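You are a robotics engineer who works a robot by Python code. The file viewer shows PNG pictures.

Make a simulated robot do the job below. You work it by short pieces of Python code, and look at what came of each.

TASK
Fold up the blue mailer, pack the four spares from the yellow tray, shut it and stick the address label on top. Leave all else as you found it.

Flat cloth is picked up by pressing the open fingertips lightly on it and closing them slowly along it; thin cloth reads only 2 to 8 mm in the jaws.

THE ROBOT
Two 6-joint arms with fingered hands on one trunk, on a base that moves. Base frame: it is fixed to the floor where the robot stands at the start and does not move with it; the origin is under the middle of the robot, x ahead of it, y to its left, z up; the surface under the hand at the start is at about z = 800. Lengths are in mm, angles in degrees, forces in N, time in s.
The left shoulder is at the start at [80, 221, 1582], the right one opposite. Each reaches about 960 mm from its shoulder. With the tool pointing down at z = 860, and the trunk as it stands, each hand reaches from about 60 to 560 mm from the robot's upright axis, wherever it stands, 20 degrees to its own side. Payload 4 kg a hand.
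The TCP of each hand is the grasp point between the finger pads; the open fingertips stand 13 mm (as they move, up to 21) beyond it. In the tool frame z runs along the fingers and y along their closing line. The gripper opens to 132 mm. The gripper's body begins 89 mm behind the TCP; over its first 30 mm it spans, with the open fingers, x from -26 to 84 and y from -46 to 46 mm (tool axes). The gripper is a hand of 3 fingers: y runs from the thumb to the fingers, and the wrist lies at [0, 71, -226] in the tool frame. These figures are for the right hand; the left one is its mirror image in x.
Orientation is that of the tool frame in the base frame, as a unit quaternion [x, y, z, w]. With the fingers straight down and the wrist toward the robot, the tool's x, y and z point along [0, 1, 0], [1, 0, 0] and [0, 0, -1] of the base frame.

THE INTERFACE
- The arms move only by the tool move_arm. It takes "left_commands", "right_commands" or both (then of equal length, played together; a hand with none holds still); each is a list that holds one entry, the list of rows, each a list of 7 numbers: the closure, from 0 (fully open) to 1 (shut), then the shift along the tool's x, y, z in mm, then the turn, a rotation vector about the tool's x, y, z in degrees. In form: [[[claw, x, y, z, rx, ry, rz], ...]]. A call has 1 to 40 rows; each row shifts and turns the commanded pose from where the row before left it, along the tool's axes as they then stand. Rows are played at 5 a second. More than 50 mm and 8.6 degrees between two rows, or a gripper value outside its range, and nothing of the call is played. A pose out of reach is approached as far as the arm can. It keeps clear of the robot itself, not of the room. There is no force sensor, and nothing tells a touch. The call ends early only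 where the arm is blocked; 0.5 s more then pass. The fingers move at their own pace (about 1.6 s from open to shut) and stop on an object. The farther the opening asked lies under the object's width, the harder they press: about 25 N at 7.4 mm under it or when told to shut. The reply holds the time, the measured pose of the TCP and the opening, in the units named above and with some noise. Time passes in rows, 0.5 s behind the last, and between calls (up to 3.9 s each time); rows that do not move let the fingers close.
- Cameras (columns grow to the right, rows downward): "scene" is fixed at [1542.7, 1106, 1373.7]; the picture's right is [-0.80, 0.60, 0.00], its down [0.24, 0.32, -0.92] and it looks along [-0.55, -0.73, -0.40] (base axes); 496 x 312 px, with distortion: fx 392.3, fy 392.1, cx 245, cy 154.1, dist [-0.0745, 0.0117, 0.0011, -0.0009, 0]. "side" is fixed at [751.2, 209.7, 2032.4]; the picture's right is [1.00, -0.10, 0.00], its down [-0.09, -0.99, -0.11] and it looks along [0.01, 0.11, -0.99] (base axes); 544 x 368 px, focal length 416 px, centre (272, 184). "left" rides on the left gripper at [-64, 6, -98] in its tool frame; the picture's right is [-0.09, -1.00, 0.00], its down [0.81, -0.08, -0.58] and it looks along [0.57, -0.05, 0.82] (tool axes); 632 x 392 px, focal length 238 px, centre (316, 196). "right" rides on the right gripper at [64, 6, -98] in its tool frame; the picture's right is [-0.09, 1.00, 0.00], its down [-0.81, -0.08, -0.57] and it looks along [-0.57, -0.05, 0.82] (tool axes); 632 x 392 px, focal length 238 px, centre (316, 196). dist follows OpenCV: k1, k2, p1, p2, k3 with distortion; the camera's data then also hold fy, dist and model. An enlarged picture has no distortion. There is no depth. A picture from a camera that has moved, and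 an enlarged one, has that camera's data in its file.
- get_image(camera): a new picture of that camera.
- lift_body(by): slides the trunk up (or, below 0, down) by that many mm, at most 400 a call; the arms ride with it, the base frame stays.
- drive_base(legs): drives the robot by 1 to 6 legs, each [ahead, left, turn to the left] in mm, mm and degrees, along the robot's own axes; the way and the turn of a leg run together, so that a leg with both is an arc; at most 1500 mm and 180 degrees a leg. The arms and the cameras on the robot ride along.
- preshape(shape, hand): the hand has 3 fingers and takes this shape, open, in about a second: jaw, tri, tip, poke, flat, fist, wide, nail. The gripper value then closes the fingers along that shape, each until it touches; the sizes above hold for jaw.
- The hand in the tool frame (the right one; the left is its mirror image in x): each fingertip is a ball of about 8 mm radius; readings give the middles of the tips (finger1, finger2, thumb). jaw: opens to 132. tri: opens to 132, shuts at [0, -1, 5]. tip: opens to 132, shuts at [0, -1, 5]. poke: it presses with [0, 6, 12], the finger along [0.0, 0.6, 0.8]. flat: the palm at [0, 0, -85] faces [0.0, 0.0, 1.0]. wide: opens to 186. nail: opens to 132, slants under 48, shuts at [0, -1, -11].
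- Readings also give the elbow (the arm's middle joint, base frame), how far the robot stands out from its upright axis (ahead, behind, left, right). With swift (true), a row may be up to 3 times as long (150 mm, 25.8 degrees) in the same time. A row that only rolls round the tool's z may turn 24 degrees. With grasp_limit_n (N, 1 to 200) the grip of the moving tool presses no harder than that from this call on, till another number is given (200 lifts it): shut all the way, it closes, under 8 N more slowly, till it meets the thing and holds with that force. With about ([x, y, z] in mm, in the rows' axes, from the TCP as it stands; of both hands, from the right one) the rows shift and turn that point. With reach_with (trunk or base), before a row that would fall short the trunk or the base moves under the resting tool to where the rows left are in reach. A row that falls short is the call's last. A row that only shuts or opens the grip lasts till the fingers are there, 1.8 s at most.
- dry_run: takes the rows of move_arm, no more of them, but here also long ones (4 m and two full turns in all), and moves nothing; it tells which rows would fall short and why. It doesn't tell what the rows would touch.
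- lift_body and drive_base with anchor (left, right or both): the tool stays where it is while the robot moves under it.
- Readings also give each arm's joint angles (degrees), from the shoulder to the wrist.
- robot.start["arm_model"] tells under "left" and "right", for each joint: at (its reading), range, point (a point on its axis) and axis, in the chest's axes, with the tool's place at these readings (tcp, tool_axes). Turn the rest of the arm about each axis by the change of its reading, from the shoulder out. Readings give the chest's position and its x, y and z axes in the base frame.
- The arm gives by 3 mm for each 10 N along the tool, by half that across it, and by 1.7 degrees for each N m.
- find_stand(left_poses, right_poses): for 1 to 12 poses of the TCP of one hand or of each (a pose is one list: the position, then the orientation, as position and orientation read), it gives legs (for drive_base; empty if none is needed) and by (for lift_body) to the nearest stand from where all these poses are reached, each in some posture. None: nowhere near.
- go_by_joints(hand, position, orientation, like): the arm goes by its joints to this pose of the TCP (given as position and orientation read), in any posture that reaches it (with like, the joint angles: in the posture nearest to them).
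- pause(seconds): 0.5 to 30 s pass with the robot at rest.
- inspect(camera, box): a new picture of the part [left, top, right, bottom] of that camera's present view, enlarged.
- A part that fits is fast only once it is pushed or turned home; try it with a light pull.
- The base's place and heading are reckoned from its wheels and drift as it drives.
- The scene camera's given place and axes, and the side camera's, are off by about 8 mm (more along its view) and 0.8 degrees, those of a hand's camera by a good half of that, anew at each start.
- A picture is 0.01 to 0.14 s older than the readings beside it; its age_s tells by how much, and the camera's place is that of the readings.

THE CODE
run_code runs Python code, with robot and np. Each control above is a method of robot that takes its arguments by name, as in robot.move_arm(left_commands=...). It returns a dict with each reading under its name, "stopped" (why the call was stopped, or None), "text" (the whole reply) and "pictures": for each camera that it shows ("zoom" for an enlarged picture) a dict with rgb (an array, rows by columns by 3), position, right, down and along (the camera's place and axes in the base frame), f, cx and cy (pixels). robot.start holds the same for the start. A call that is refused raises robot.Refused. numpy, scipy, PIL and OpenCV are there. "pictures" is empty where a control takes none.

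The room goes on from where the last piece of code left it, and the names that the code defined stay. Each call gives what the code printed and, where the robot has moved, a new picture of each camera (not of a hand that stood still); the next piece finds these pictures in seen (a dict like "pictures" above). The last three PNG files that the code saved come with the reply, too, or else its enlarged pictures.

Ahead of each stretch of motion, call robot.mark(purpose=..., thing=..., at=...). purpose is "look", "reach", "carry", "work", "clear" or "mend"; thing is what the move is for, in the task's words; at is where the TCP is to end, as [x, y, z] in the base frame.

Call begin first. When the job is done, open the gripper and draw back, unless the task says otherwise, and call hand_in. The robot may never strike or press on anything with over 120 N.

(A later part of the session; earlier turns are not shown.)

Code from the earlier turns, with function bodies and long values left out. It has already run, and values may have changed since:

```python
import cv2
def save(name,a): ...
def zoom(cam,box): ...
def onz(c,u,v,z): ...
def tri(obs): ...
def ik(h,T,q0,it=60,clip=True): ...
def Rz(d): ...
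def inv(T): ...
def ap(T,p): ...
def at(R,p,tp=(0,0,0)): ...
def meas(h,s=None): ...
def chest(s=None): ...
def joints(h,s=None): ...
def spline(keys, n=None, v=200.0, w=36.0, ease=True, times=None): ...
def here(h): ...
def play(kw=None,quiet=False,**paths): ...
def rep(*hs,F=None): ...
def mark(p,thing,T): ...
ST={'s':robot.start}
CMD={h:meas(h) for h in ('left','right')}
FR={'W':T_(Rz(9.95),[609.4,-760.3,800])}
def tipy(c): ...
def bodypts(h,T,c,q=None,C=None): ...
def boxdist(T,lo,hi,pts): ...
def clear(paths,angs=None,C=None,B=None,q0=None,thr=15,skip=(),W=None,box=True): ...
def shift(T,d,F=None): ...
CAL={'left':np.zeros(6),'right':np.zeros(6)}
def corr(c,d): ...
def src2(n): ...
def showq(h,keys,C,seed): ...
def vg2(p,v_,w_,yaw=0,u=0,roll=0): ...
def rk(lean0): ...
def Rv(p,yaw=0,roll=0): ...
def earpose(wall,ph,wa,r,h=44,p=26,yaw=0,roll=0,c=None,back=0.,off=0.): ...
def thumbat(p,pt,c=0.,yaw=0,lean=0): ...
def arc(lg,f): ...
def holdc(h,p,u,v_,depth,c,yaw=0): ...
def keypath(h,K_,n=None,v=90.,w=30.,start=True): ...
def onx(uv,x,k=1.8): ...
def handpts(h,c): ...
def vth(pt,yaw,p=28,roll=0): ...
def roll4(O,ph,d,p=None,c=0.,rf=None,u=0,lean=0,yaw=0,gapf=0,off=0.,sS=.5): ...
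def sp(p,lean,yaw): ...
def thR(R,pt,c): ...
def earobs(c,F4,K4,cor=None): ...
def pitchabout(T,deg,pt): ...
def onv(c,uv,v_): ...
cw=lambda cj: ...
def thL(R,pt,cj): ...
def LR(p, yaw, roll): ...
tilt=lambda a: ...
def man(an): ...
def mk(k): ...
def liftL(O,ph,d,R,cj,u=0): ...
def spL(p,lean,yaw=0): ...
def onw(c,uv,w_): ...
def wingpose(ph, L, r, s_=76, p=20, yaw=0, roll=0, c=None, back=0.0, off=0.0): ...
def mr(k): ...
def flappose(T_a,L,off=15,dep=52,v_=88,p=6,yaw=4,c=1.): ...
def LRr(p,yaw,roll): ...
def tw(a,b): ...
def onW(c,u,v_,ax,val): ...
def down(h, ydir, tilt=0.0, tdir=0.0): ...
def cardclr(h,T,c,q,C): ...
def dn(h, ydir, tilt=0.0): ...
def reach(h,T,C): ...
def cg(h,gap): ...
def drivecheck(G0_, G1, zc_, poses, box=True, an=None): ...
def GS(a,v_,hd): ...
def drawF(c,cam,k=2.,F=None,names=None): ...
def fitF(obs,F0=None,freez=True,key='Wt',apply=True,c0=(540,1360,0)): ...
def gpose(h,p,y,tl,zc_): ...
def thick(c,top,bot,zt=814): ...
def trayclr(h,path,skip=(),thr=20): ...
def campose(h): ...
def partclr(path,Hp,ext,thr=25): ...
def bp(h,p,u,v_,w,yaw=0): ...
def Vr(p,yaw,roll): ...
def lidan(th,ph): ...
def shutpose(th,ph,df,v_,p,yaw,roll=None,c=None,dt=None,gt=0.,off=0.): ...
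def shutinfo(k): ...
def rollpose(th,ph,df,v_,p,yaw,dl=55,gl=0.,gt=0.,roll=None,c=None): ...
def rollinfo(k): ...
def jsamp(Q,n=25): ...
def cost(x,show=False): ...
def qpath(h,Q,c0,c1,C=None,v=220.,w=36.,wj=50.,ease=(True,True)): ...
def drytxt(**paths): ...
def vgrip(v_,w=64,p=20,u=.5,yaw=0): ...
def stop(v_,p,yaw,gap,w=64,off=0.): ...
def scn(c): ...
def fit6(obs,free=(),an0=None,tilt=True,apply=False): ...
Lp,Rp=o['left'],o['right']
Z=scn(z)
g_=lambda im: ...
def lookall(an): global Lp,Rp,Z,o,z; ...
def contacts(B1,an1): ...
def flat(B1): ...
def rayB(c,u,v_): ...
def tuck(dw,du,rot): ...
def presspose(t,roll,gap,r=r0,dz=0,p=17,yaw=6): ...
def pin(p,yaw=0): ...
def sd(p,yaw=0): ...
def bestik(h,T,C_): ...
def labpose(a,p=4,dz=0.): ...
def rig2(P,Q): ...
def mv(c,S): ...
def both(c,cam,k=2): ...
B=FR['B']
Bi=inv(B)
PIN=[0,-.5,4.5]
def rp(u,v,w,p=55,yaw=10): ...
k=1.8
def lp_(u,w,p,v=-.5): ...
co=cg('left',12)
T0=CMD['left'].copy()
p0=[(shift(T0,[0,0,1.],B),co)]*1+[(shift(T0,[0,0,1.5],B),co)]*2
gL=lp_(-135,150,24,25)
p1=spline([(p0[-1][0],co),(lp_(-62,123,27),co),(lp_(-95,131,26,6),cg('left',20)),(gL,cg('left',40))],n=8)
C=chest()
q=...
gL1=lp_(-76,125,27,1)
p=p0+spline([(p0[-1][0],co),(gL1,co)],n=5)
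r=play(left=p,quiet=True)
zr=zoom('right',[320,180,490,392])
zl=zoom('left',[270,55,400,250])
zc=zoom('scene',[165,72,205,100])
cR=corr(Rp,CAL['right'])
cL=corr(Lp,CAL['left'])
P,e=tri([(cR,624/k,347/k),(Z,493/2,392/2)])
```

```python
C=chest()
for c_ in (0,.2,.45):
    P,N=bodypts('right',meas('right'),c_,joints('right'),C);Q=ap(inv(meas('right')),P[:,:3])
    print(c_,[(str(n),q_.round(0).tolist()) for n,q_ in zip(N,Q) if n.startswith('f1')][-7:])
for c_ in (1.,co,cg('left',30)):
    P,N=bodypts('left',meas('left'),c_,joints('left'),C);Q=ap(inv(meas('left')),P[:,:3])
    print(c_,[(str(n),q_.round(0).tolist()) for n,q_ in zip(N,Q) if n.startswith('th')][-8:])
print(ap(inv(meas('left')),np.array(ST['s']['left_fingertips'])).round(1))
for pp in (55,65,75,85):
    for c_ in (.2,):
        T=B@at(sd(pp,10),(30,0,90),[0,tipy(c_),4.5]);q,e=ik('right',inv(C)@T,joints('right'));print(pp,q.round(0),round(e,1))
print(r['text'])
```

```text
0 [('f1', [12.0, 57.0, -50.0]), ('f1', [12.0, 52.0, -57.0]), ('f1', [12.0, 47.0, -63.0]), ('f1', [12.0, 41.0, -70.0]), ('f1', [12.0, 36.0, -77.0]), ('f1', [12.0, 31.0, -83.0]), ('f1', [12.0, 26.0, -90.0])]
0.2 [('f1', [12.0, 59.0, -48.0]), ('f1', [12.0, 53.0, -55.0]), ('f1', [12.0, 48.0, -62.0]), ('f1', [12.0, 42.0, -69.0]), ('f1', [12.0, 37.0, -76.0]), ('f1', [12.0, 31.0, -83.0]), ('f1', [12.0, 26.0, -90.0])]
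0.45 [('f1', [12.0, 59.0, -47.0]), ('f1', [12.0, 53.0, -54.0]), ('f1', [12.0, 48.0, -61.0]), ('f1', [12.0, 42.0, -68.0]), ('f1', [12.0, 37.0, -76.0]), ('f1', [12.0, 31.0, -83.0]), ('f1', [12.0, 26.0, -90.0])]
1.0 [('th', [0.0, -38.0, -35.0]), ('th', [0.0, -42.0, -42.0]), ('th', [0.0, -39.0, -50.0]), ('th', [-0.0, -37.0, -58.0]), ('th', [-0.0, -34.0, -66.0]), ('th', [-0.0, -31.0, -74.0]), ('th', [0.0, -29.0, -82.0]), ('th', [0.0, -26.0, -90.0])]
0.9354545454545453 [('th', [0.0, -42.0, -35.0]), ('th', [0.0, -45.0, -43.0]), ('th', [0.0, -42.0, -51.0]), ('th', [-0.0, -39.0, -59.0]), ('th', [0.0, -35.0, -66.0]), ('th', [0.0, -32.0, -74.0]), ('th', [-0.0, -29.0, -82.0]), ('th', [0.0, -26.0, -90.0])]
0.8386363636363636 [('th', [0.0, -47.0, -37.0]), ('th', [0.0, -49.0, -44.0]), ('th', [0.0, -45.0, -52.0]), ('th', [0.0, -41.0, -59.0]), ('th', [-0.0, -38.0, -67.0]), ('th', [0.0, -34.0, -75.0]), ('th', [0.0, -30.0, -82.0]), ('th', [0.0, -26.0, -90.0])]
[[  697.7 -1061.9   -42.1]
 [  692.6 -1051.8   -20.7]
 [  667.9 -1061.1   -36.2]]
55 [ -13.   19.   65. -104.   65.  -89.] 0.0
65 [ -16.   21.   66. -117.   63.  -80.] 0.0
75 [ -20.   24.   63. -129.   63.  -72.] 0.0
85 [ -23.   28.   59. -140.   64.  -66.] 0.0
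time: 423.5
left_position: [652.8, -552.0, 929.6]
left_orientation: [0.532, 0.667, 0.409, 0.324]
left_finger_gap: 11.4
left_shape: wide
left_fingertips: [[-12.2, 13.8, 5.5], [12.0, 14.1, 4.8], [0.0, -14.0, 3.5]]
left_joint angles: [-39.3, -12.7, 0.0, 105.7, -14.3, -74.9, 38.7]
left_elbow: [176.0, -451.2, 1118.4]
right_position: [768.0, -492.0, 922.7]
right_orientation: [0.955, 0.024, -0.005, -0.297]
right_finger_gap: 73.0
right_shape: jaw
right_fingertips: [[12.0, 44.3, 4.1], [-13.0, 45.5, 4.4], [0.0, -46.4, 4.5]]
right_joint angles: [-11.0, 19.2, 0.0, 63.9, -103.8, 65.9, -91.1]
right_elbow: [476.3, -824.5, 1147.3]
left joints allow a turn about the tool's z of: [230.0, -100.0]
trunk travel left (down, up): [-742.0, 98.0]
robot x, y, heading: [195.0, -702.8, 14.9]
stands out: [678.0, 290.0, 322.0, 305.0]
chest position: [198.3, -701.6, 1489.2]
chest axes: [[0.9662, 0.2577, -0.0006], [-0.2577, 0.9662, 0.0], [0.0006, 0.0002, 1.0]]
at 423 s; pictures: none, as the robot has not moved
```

```python
for c_ in (0,.2,.45):
    P,N=bodypts('right',meas('right'),c_,joints('right'),C);Q=ap(inv(meas('right')),P[:,:3])
    print(c_,[(str(n),q_[1:].round(0).tolist()) for n,q_ in zip(N,Q) if n.startswith('f1')][:8])
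for c_ in (1.,co,cg('left',30)):
    P,N=bodypts('left',meas('left'),c_,joints('left'),C);Q=ap(inv(meas('left')),P[:,:3])
    print(c_,[(str(n),q_[1:].round(1).tolist()) for n,q_ in zip(N,Q) if n.startswith('th')][:7])
zr=zoom('right',[375,175,455,235]);save('v_r.png',cv2.resize(g_(zr['rgb']),None,fx=2,fy=2,interpolation=cv2.INTER_CUBIC))
zl=zoom('left',[270,75,330,135]);save('v_l.png',cv2.resize(g_(zl['rgb']),None,fx=2,fy=2,interpolation=cv2.INTER_CUBIC))
zl2=zoom('left',[295,140,375,215]);save('v_l2.png',cv2.resize(g_(zl2['rgb']),None,fx=2,fy=2,interpolation=cv2.INTER_CUBIC))
```

```text
0 [('f1tip', [74.0, 4.0]), ('f1', [72.0, -2.0]), ('f1', [70.0, -8.0]), ('f1', [68.0, -15.0]), ('f1', [66.0, -21.0]), ('f1', [64.0, -28.0]), ('f1', [61.0, -36.0]), ('f1', [59.0, -43.0])]
0.2 [('f1tip', [61.0, 4.0]), ('f1', [61.0, -1.0]), ('f1', [61.0, -7.0]), ('f1', [62.0, -13.0]), ('f1', [62.0, -19.0]), ('f1', [61.0, -27.0]), ('f1', [60.0, -34.0]), ('f1', [59.0, -41.0])]
0.45 [('f1tip', [44.0, 4.0]), ('f1', [47.0, -1.0]), ('f1', [50.0, -6.0]), ('f1', [52.0, -12.0]), ('f1', [55.0, -17.0]), ('f1', [56.0, -24.0]), ('f1', [57.0, -32.0]), ('f1', [58.0, -40.0])]
1.0 [('thtip', [-8.0, 4.5]), ('th', [-13.0, 0.4]), ('th', [-18.0, -3.8]), ('th', [-23.0, -7.9]), ('th', [-28.0, -12.0]), ('th', [-31.5, -19.5]), ('th', [-35.0, -27.0])]
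0.9354545454545453 [('thtip', [-14.0, 4.5]), ('th', [-18.6, 0.2]), ('th', [-23.2, -4.2]), ('th', [-27.8, -8.5]), ('th', [-32.5, -12.8]), ('th', [-35.5, -20.3]), ('th', [-38.6, -27.8])]
0.8386363636363636 [('thtip', [-23.0, 4.5]), ('th', [-27.0, -0.1]), ('th', [-31.1, -4.8]), ('th', [-35.1, -9.4]), ('th', [-39.2, -14.1]), ('th', [-41.6, -21.6]), ('th', [-44.1, -29.1])]
at 423 s; pictures: v_r.png, v_l.png, v_l2.png
```

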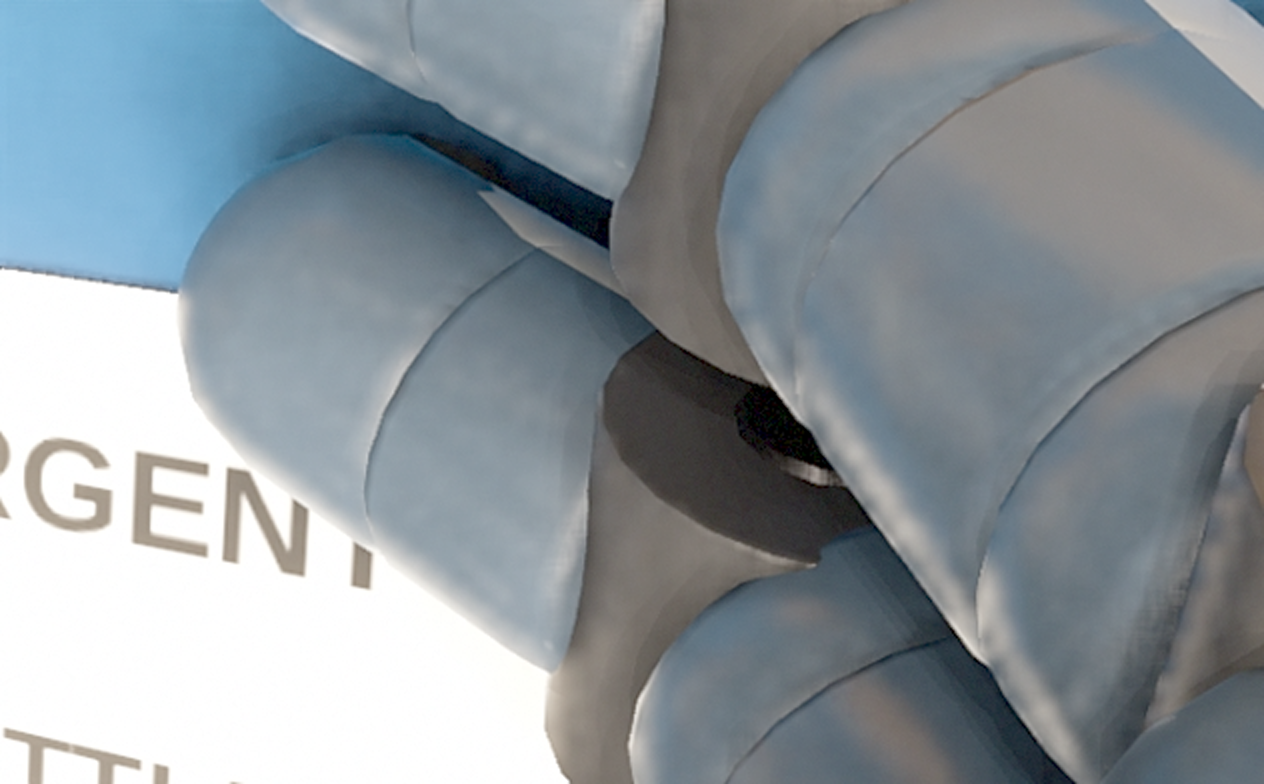

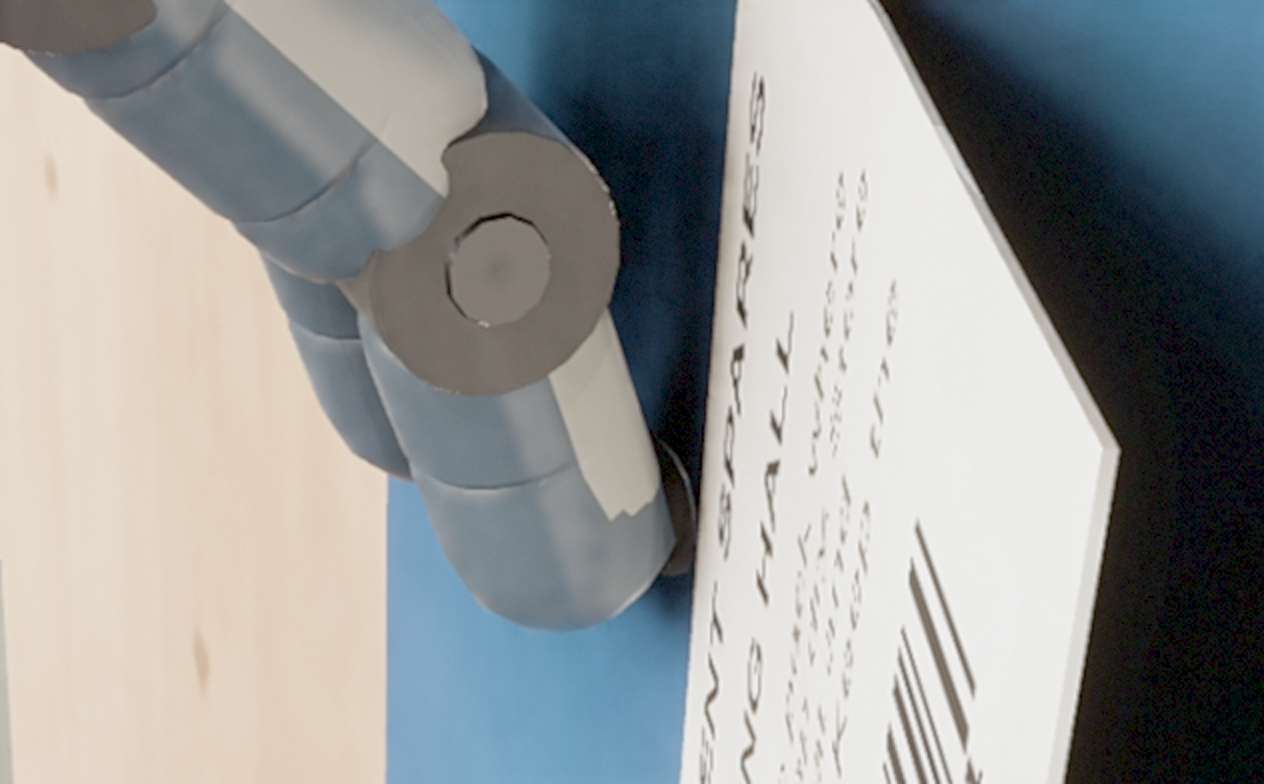

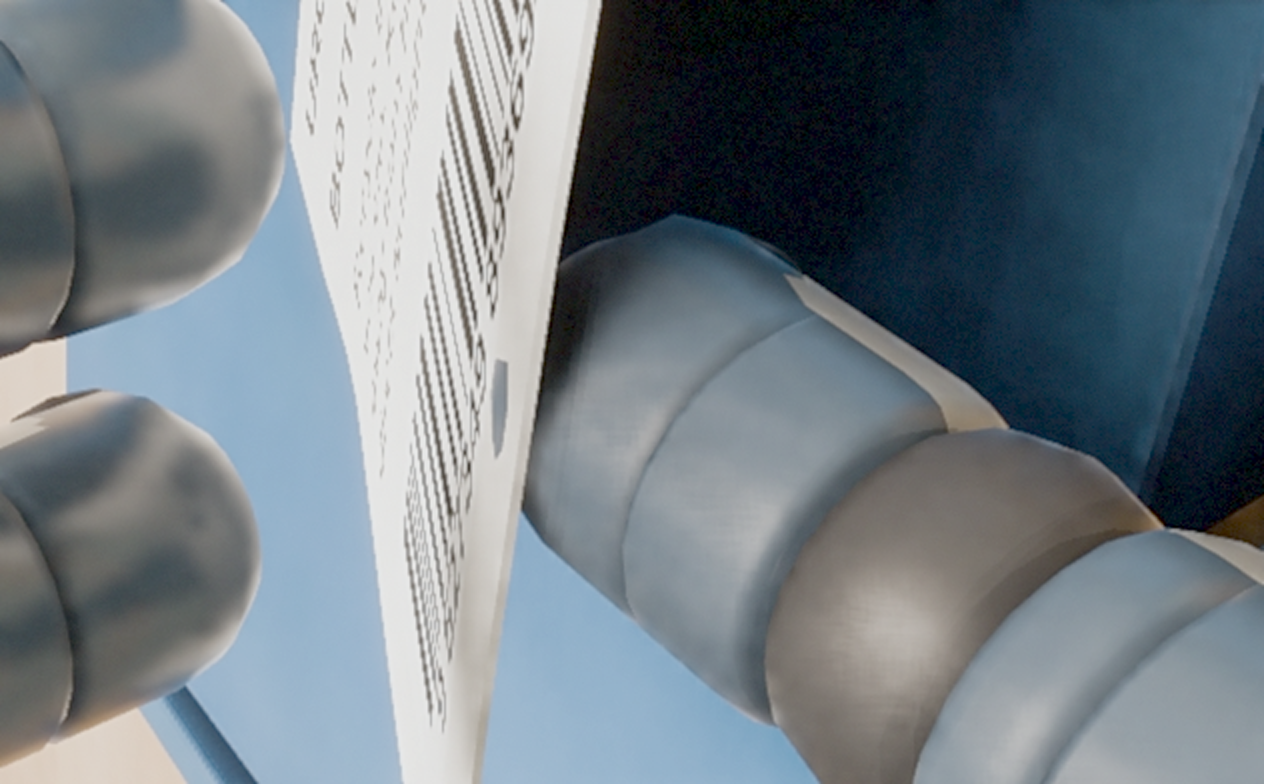

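```python
def rq(u,v,w,p=76,c_=0.,yaw=8): return (B@at(sd(p,yaw),(u,v,w),[0,tipy(c_),4.5]),c_)
def thy(c_): return float(np.interp(c_,[0.8386,0.9355,1.],[-23,-14,-8.]))
def lt(u,w,c_,p=27,v=1.): return (B@at(pin(p),(u,v,w),[0,thy(c_),4.5]),c_)
cO=cg('left',30)
print(tipy(0.),tipy(.45),ap(Bi@CMD['left'],[0,-14,4.5]).round(1))
pR=[rq(37,1,93,55,.45,10),rq(37.5,1,104,56,.43,10),rq(38,1,113,60,.35,10),rq(39,0,118,65,.24,9),rq(40,0,119,70,.13,9),rq(40,0,118,74,.04,8),rq(40,0,116,76,0.,8),rq(40,0,114),rq(40,0,113)]
u0,_,w0=ap(Bi@CMD['left'],[0,-14,4.5])
fs=[0,0,.08,.25,.45,.65,.83,.95,1]
pL=[lt(u0+(-47.5-u0)*f,w0+(110-w0)*f,co) for f in fs]
clear(dict(left=pL,right=pR),thr=25)
print(drytxt(left=pL,right=pR))
```

```text
74.0 44.300000000000004 [-82.1   1.  113. ]
left n 9 max err 0.0 qmin [-39. -13. 101. -14. -74.  35.] qmax [-35.  -8. 105. -13. -74.  38.] end [-35.  -8. 101. -13. -74.  35.] maxstep 1
right n 9 max err 0.0 qmin [ -21.   19.   63. -131.   66.  -91.] qmax [ -11.   27.   69. -103.   67.  -70.] end [ -21.   27.   63. -130.   66.  -70.] maxstep 6
  near: l fing-F 10@7; l tip-F 22@0; l fing-L 12@8; l tip-L 21@8; l fing-T 12@8; l tip-T 24@3; r fing-L 5@0; r tip-L 2@0
every row is in reach
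at 423 s; pictures: scene, side
```

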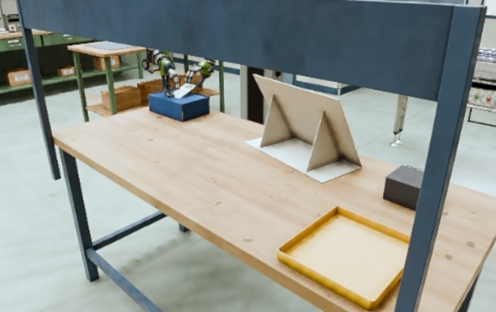

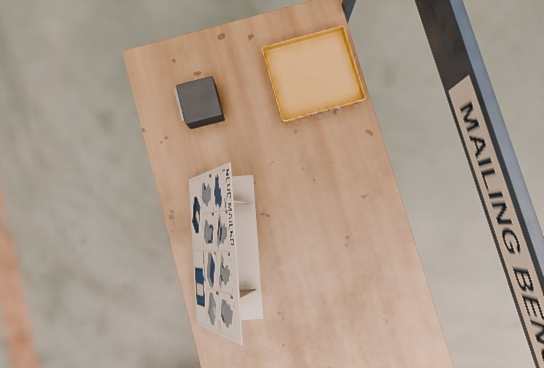

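```python
mark('mend','address label',pL[-1][0])
r=play(left=pL,right=pR,quiet=True)
print(r['stopped'],ST['bad']);rep('left','right',F=FR['B'])
lookall(False)
```

```text
None False
left tcp [-44.56   2.15 123.11] err [ 0.6   1.15 -1.41] ang 0.3 gap 14.4 q [-36.  -9. 102. -13. -74.  35.] 
   tips [[-33.4, -10.1, 132.8], [-33.8, 14.1, 133.5], [-49.2, 2.0, 107.8]]
right tcp [ 49.87  71.46 134.51] err [ 0.03  1.43 -0.76] ang 0.3 gap 131.9 q [ -21.   26.   65. -130.   66.  -70.] 
   tips [[52.4, -0.0, 111.5], [28.5, 3.2, 111.4], [60.7, 143.9, 149.4]]
t 425.9 chest z 1489.2
at 426 s; pictures: scene, right, left, side, v_left.png, v_right.png, v_scene.png
```

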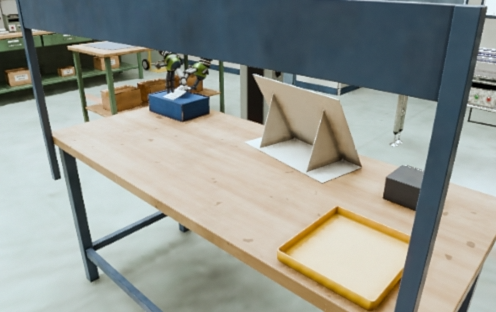

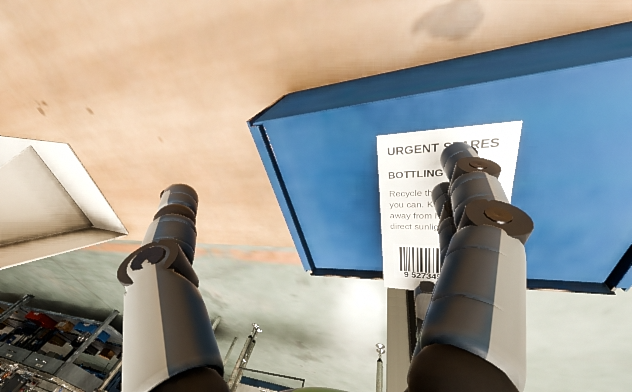

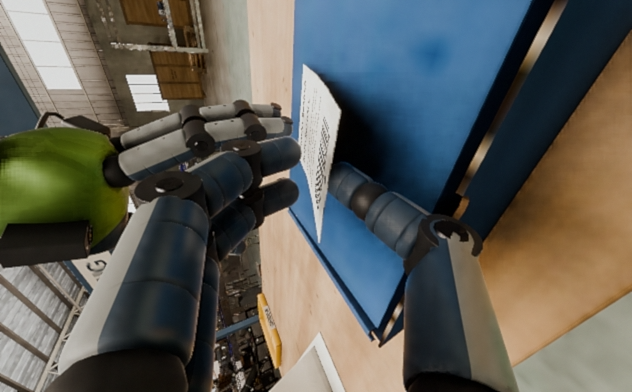

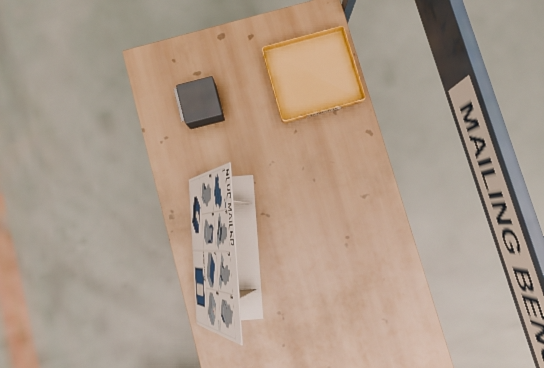

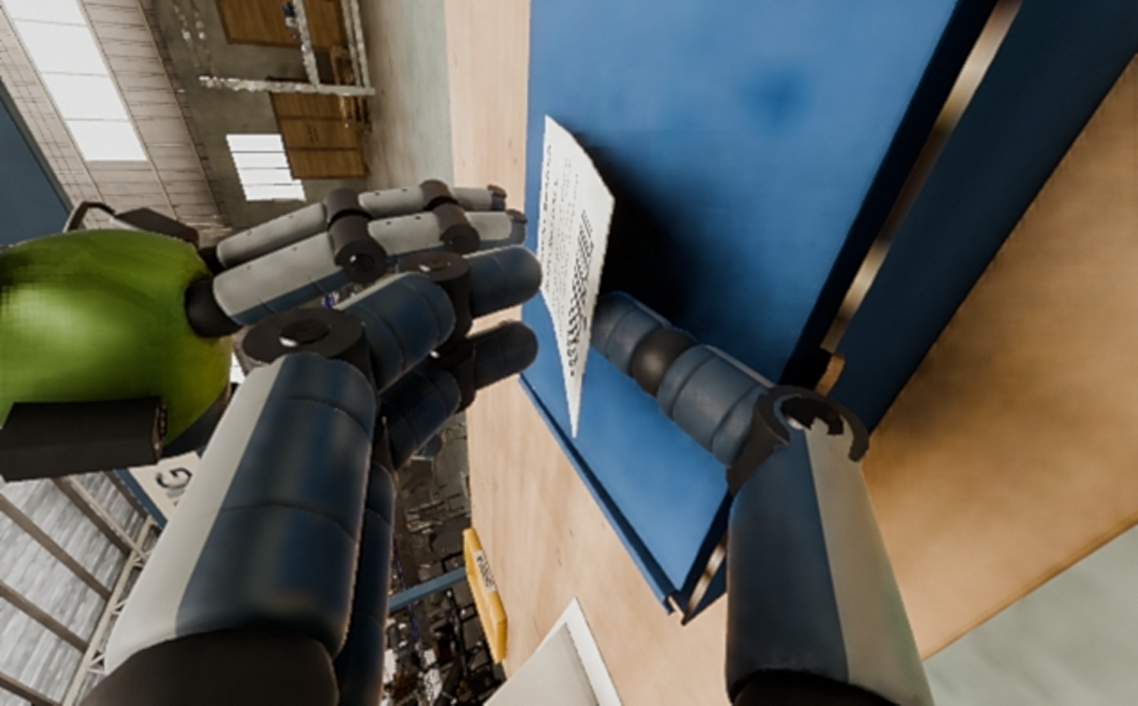

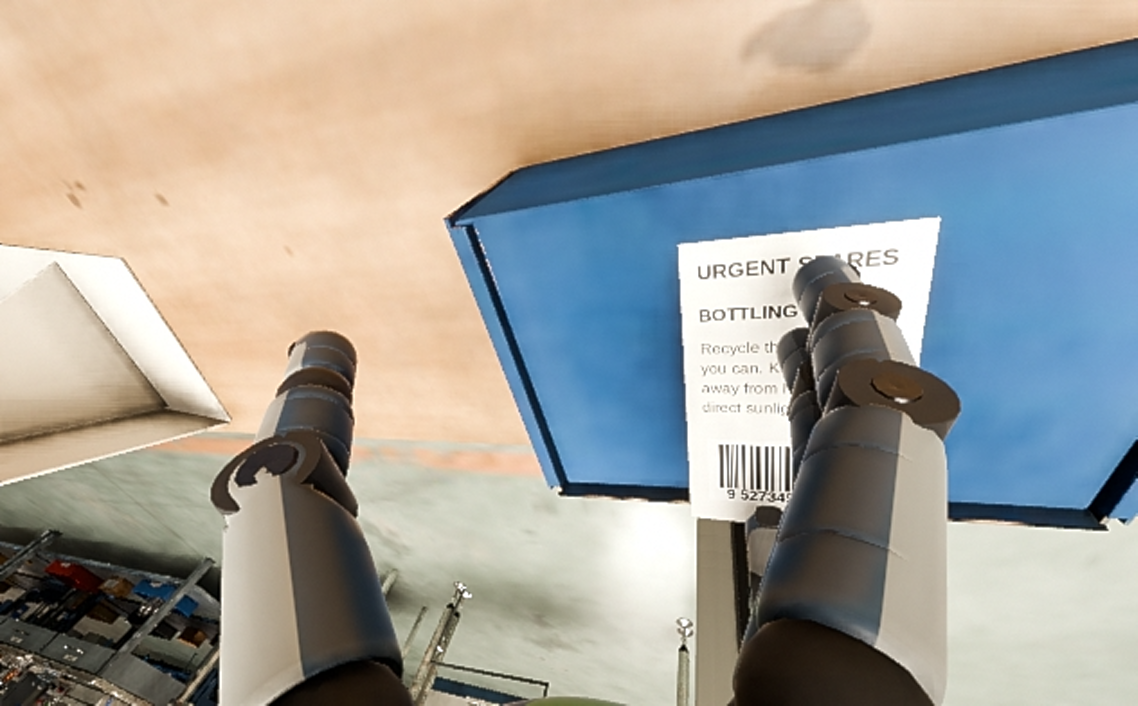

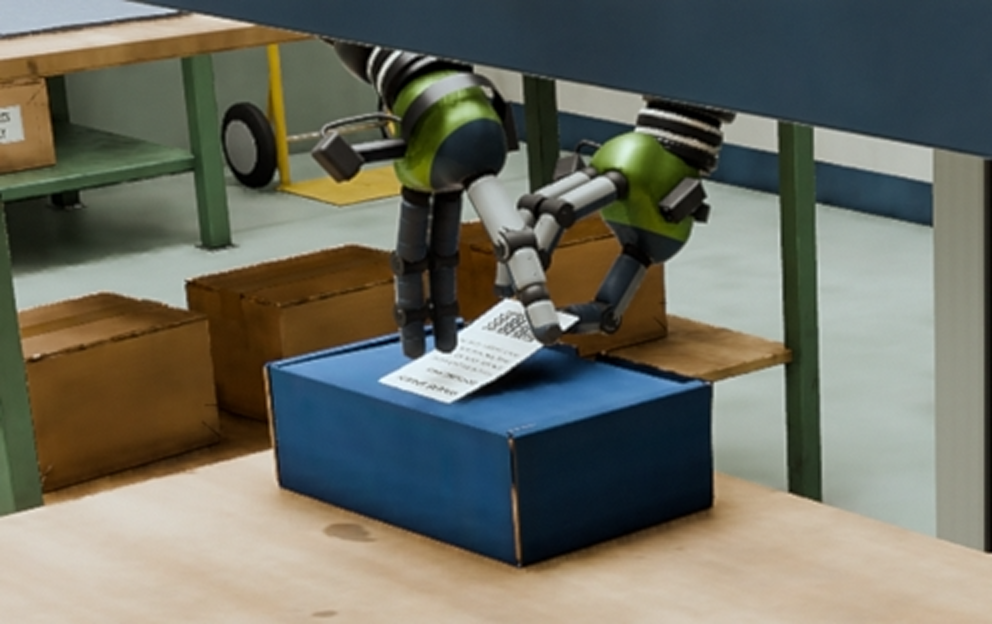

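```python
cR=corr(Rp,CAL['right']);cL=corr(Lp,CAL['left'])
P,e=tri([(cR,941/k,216/k),(cL,547/k,115/k)]);print('fr',ap(Bi,P).round(1),e);zf=P[2]
print('fl',ap(Bi,onz(cR,678/k,244/k,zf)).round(1))
P,e=tri([(cR,692/k,518/k),(cL,574/k,438/k)]);print('nl',ap(Bi,P).round(1),e)
print(ST['s']['left_fingertips'],ST['s']['right_fingertips'])
p=[rq(38,-1,106),rq(36.5,-1,97),rq(36,-1,91),rq(36,-1,88),rq(36,-1,86.5)]
mark('work','address label',p[-1][0])
r=play(right=p,quiet=True)
print(r['stopped'],ST['bad']);rep('left','right',F=FR['B']);print(ST['s']['left_fingertips'],ST['s']['right_fingertips'])
lookall(False)
```

```text
fr [ 57.  -35.3  83.6] [1.4, 1.4]
fl [57.9 41.1 83.6]
nl [-48.3  42.2 118.5] [0.5, 0.5]
[[-12.2, 13.8, 5.5], [12.0, 14.1, 4.8], [-0.2, -15.7, 2.9]] [[12.6, 73.9, 5.0], [-11.6, 74.1, 5.0], [0.5, -74.7, 3.6]]
None False
left tcp [-44.95   2.24 123.21] err [ 0.21  1.24 -1.31] ang 0.2 gap 12.5 q [-35.  -8. 101. -13. -74.  35.] 
   tips [[-33.8, -10.0, 133.0], [-34.3, 14.2, 133.6], [-48.9, 2.7, 107.1]]
right tcp [ 46.16  71.39 112.71] err [0.32 2.36 3.94] ang 0.8 gap 131.9 q [ -21.   26.   62. -130.   64.  -72.] 
   tips [[48.4, -0.5, 90.8], [24.5, 2.9, 90.7], [57.3, 144.1, 126.4]]
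t 427.4 chest z 1489.1
[[-12.2, 13.8, 5.5], [12.0, 14.1, 4.8], [0.4, -16.2, 3.8]] [[12.6, 73.9, 5.0], [-11.6, 74.1, 5.0], [0.5, -74.7, 3.6]]
at 427 s; pictures: scene, right, side, v_left.png, v_right.png, v_scene.png
```

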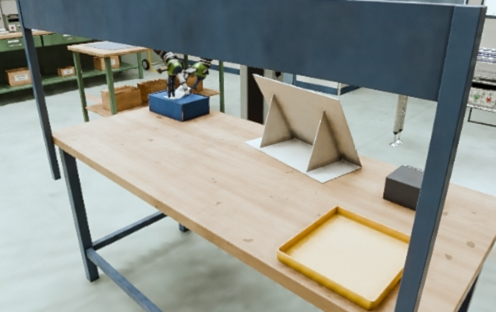

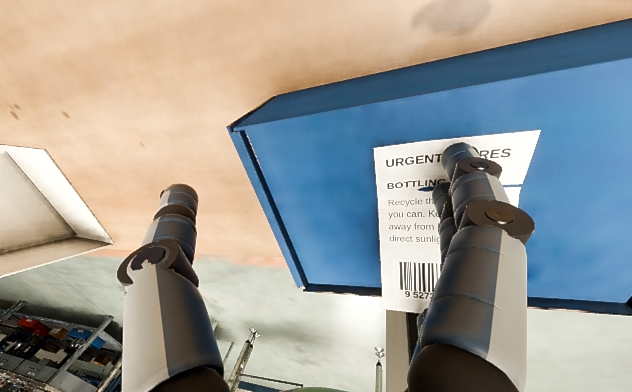

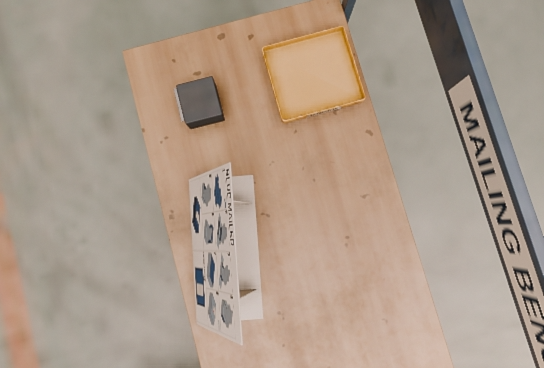

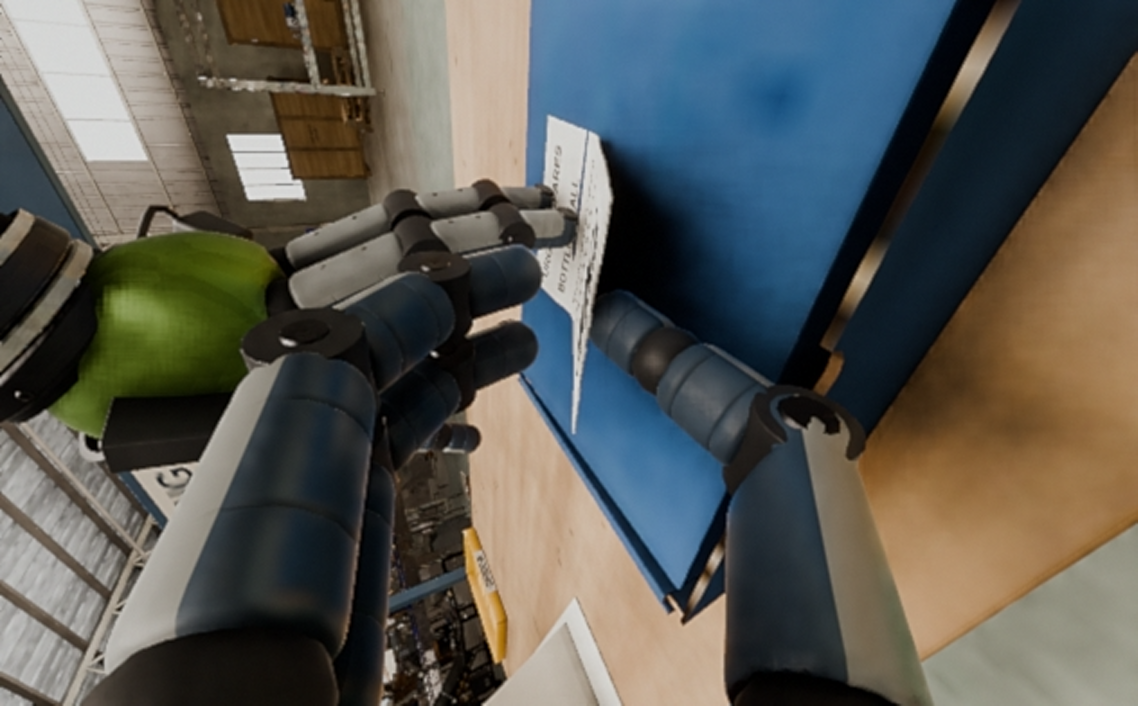

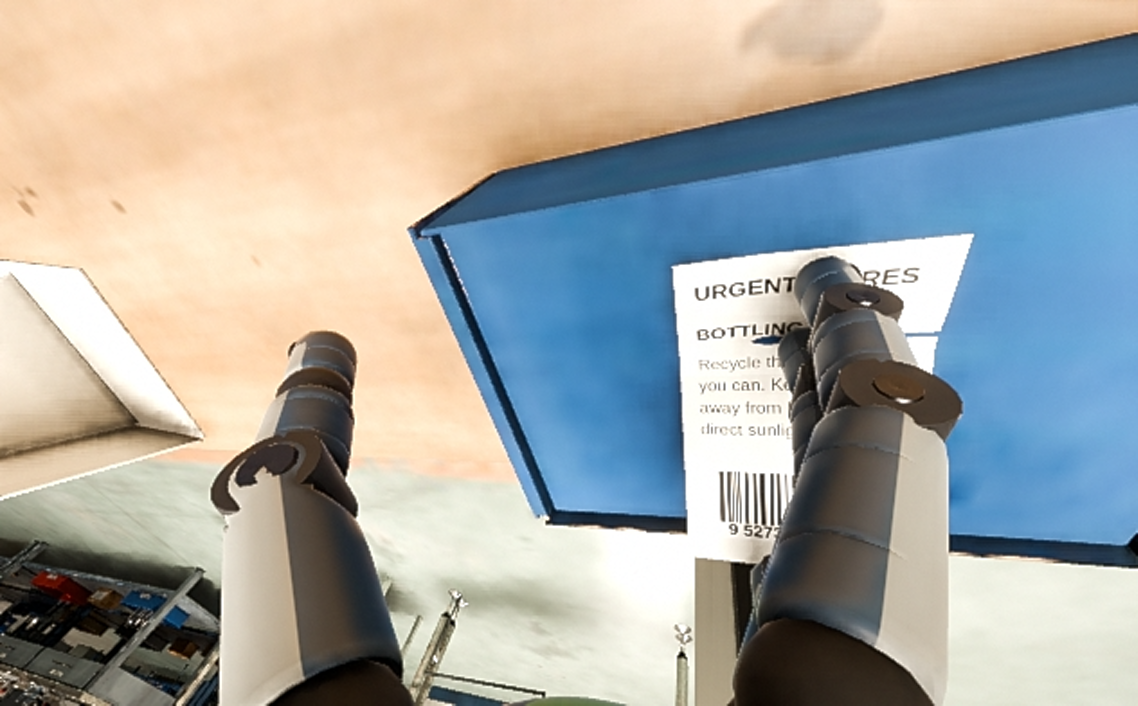

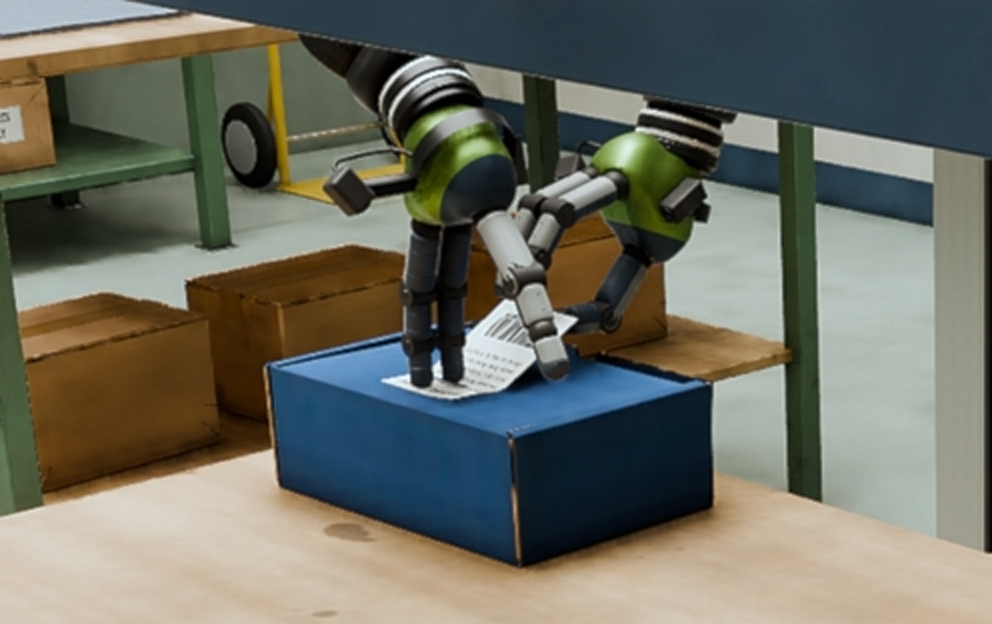

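```python
cO=cg('left',38);print(cO)
def thy(c_): return float(np.interp(c_,[cg('left',38),0.8386,0.9355,1.],[-27,-23,-14,-8.]))
cs=[co+(cO-co)*f for f in (.35,.7,1,1,1,1,1)]
us=[-47.5,-47.5,-48,-51,-55,-58.5,-60];ws=[110.5,110.5,110,109.5,109,109,109]
pL=[lt(u,w,c_) for u,w,c_ in zip(us,ws,cs)]
clear(dict(left=pL,right=[here('right')]*len(pL)),thr=30)
mark('clear','address label',pL[-1][0])
r=play(left=pL,quiet=True)
print(r['stopped'],ST['bad']);rep('left','right',F=FR['B']);print(ST['s']['left_fingertips'],ST['s']['right_fingertips'])
lookall(False)
```

```text
0.7956060606060606
left n 7 max err 0.0 qmin [-36.  -9. 102. -13. -75.  34.] qmax [-34.  -8. 104. -12. -74.  35.] end [-36.  -9. 104. -13. -75.  35.] maxstep 1
right n 7 max err 0.0 qmin [ -21.   27.   59. -129.   63.  -74.] qmax [ -21.   27.   59. -129.   63.  -74.] end [ -21.   27.   59. -129.   63.  -74.] maxstep 0
  near: l fing-F 12@6; l tip-F 27@6; l fing-L 13@0; l tip-L 20@4; l fing-T 14@0; l tip-T 25@6; r fing-K 26@0; r tip-K 25@0; r fing-L 2@0; r tip-L -4@0
None False
left tcp [-49.22  -0.26 133.81] err [ 2.54 -1.26 -1.29] ang 0.2 gap 38.8 q [-36.  -9. 104. -13. -75.  35.] 
   tips [[-32.8, -12.4, 155.9], [-32.7, 12.3, 155.6], [-58.2, -0.0, 106.7]]
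right tcp [ 45.09  70.3  113.71] err [-0.75  1.28  4.94] ang 1.0 gap 131.7 q [ -21.   26.   62. -131.   64.  -72.] 
   tips [[46.3, -3.4, 92.0], [22.5, 1.3, 91.7], [56.5, 143.0, 127.3]]
t 429.4 chest z 1489.3
[[-12.1, 27.2, 4.7], [12.6, 26.9, 4.9], [0.2, -28.3, 4.2]] [[12.2, 75.7, 4.5], [-12.1, 74.7, 5.1], [0.5, -74.7, 3.6]]
at 429 s; pictures: scene, left, side, v_left.png, v_right.png, v_scene.png
```

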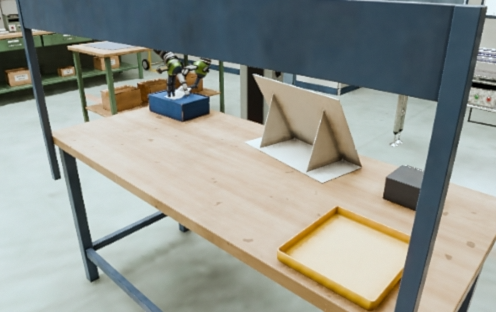

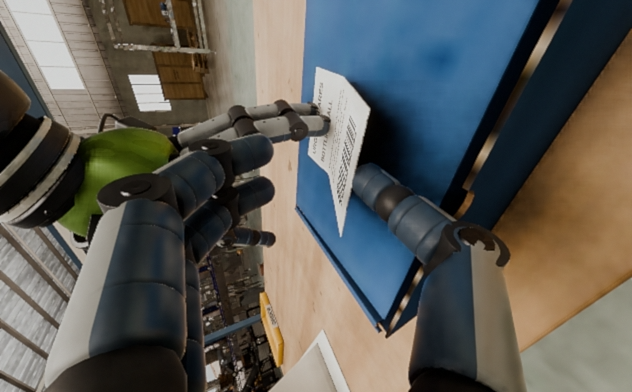

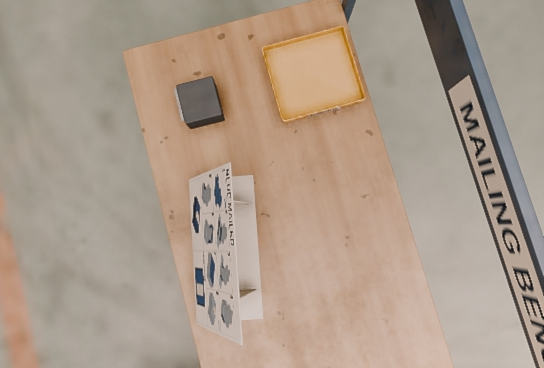

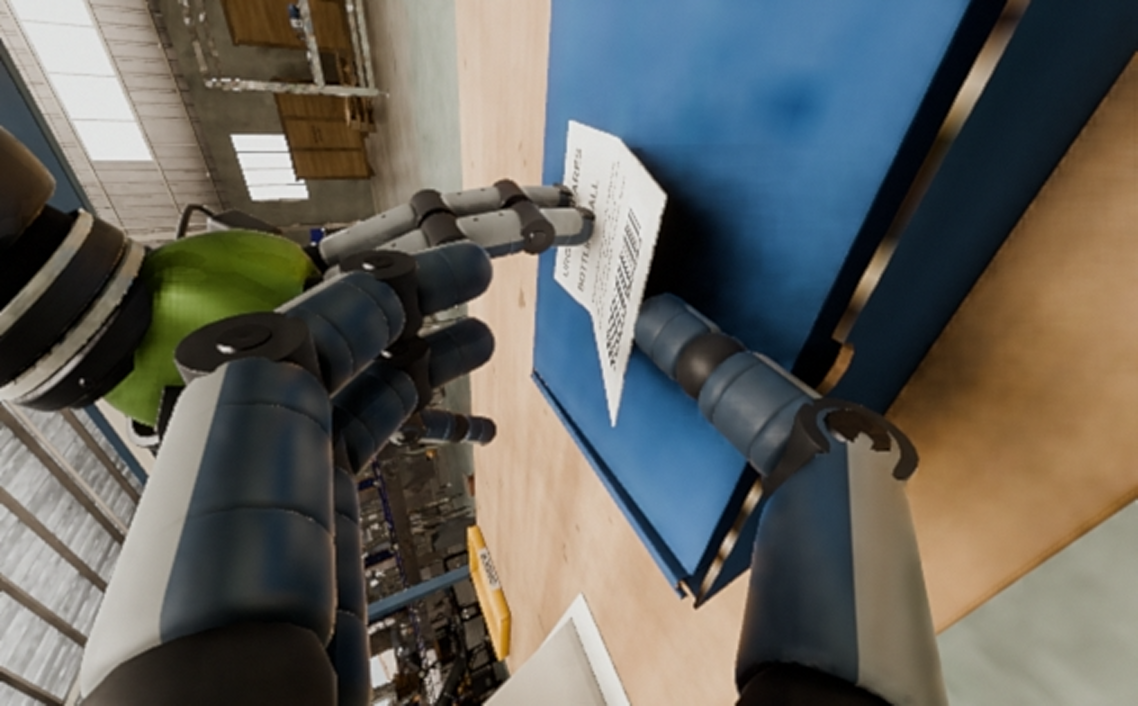

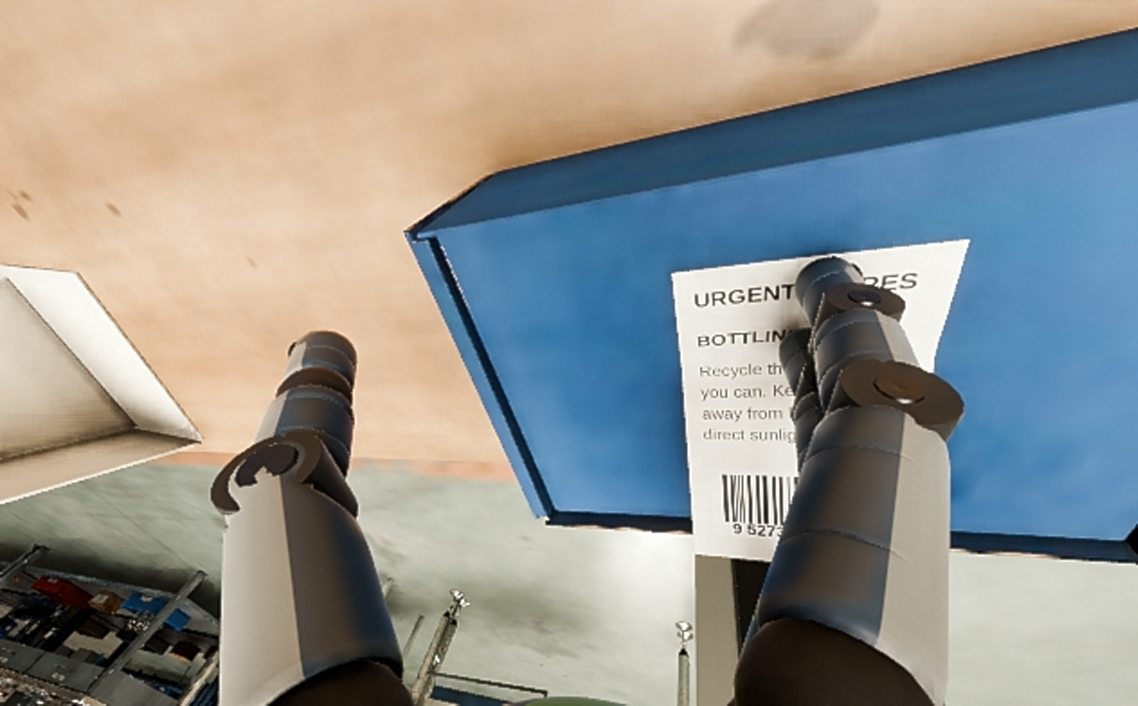

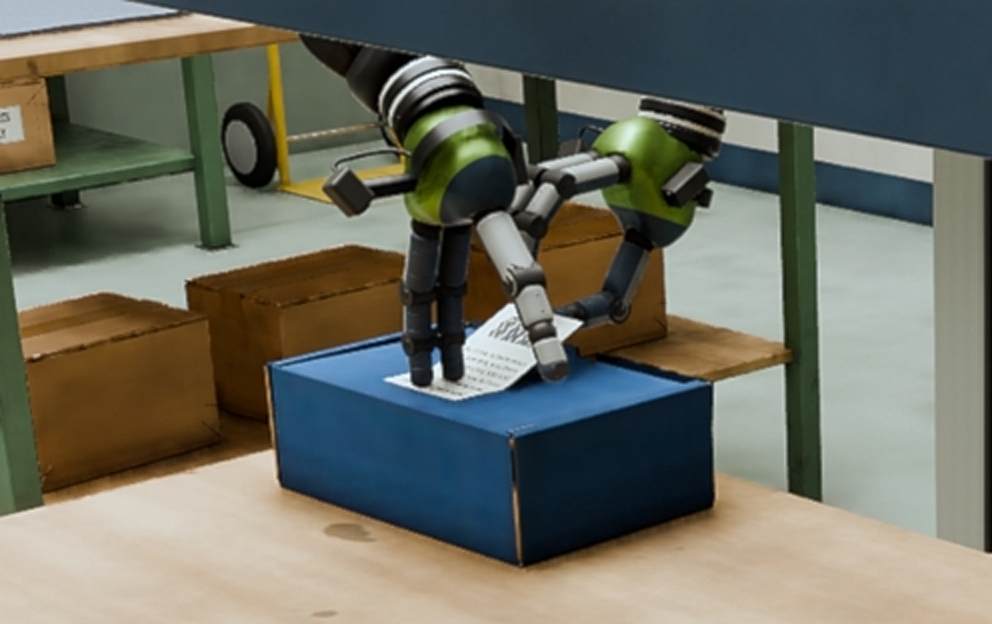

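```python
cR=corr(Rp,CAL['right']);cL=corr(Lp,CAL['left'])
P,e=tri([(cR,970/k,240/k),(cL,570/k,121/k)]);print('fr',ap(Bi,P).round(1),e);zf=P[2]
print('fl',ap(Bi,onz(cR,671/k,273/k,zf)).round(1))
P,e=tri([(cR,694/k,554/k),(cL,614/k,426/k)]);print('nl',ap(Bi,P).round(1),e)
zl2=zoom('left',[320,140,400,215]);save('v_l2.png',cv2.resize(g_(zl2['rgb']),None,fx=2,fy=2,interpolation=cv2.INTER_CUBIC))
zc=zoom('scene',[165,72,205,100]);save('v_c.png',cv2.resize(zc['rgb'],None,fx=2,fy=2,interpolation=cv2.INTER_CUBIC))
```

```text
fr [ 50.5 -36.7  84.2] [1.7, 1.7]
fl [50.7 40.3 84.2]
nl [-53.2  39.9 114.1] [1.3, 1.3]
at 429 s; pictures: v_l2.png, v_c.png
```

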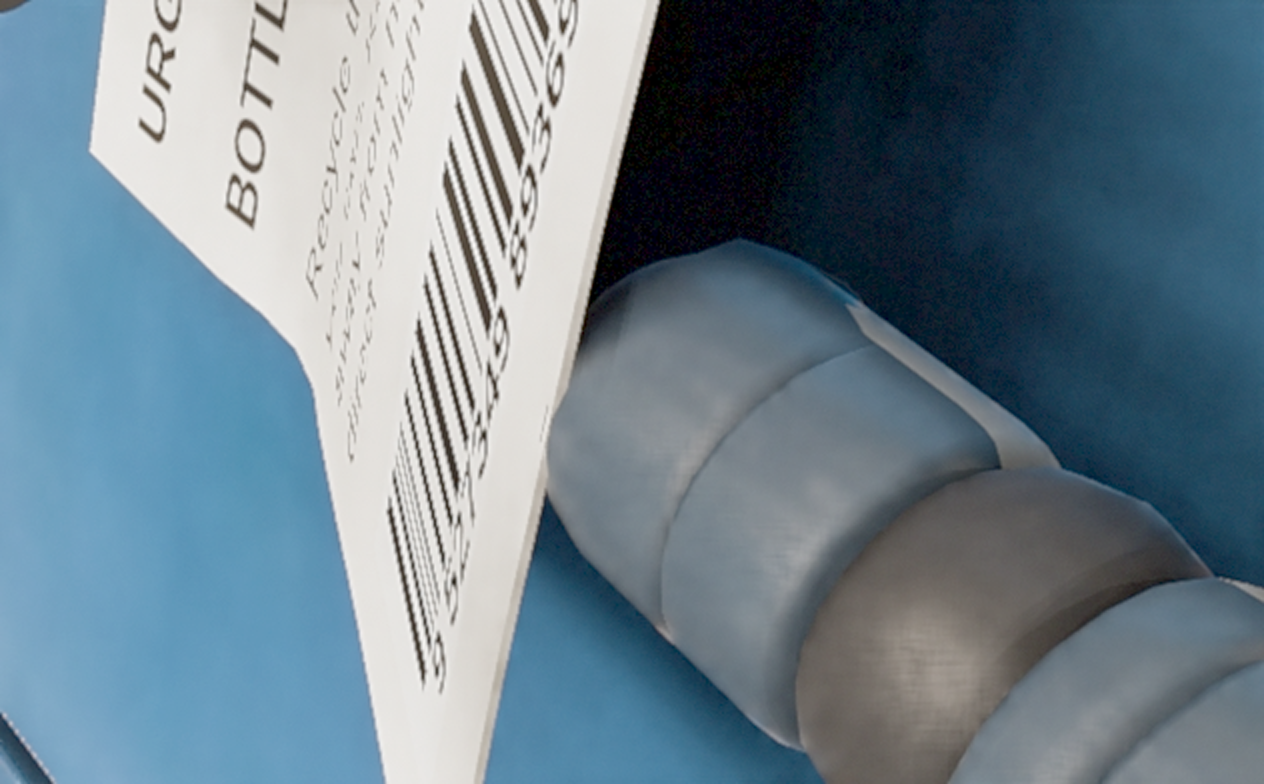

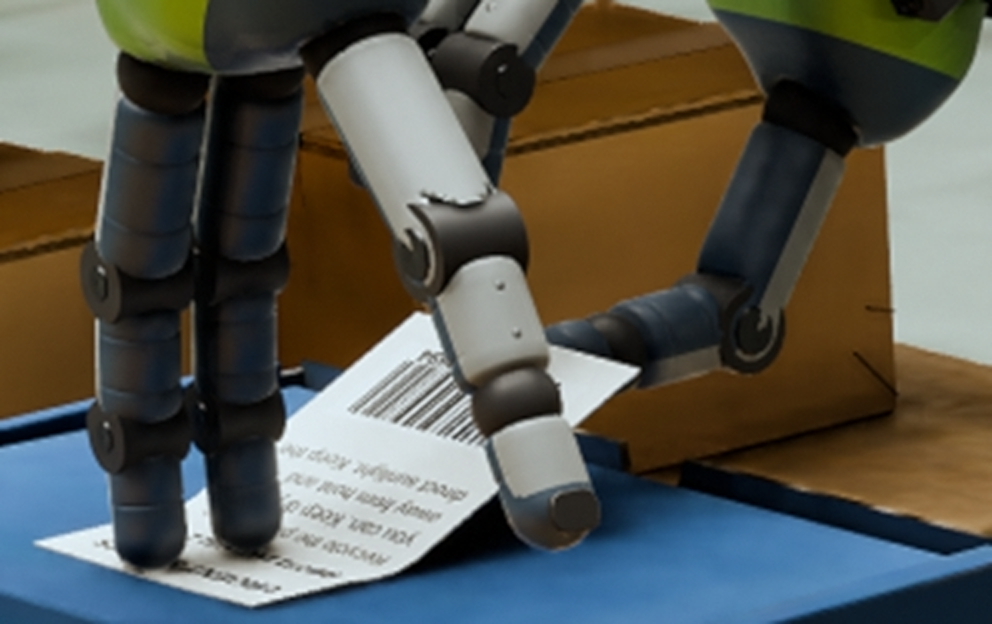

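```python
pL=[lt(u,w,cO) for u,w in ((-60,109),(-66,108.5),(-73,108.5))]
pR=[rq(36.5,-1,85)]*3
mark('clear','address label',pL[-1][0])
r=play(left=pL,right=pR,quiet=True)
print(r['stopped'],ST['bad']);rep('left','right',F=FR['B']);print(ST['s']['left_fingertips'],ST['s']['right_fingertips'])
lookall(False)
```

```text
None False
left tcp [-63.12  -0.04 133.71] err [ 1.63 -1.04 -0.89] ang 0.2 gap 37.5 q [-38. -11. 105. -14. -76.  37.] 
   tips [[-46.5, -12.2, 155.7], [-46.5, 12.5, 155.5], [-72.5, -0.1, 106.6]]
right tcp [ 46.78  70.53 112.81] err [0.44 1.5  5.54] ang 1.3 gap 131.9 q [ -21.   27.   61. -131.   64.  -72.] 
   tips [[48.1, -3.3, 91.6], [23.4, 2.8, 90.9], [58.2, 143.3, 125.9]]
t 431.5 chest z 1489.8
[[-12.1, 27.2, 4.7], [12.6, 26.9, 4.9], [-0.1, -28.4, 4.0]] [[12.2, 75.7, 4.5], [-13.1, 73.5, 5.6], [0.5, -74.7, 3.6]]
at 432 s; pictures: scene, left, side, v_left.png, v_right.png, v_scene.png
```

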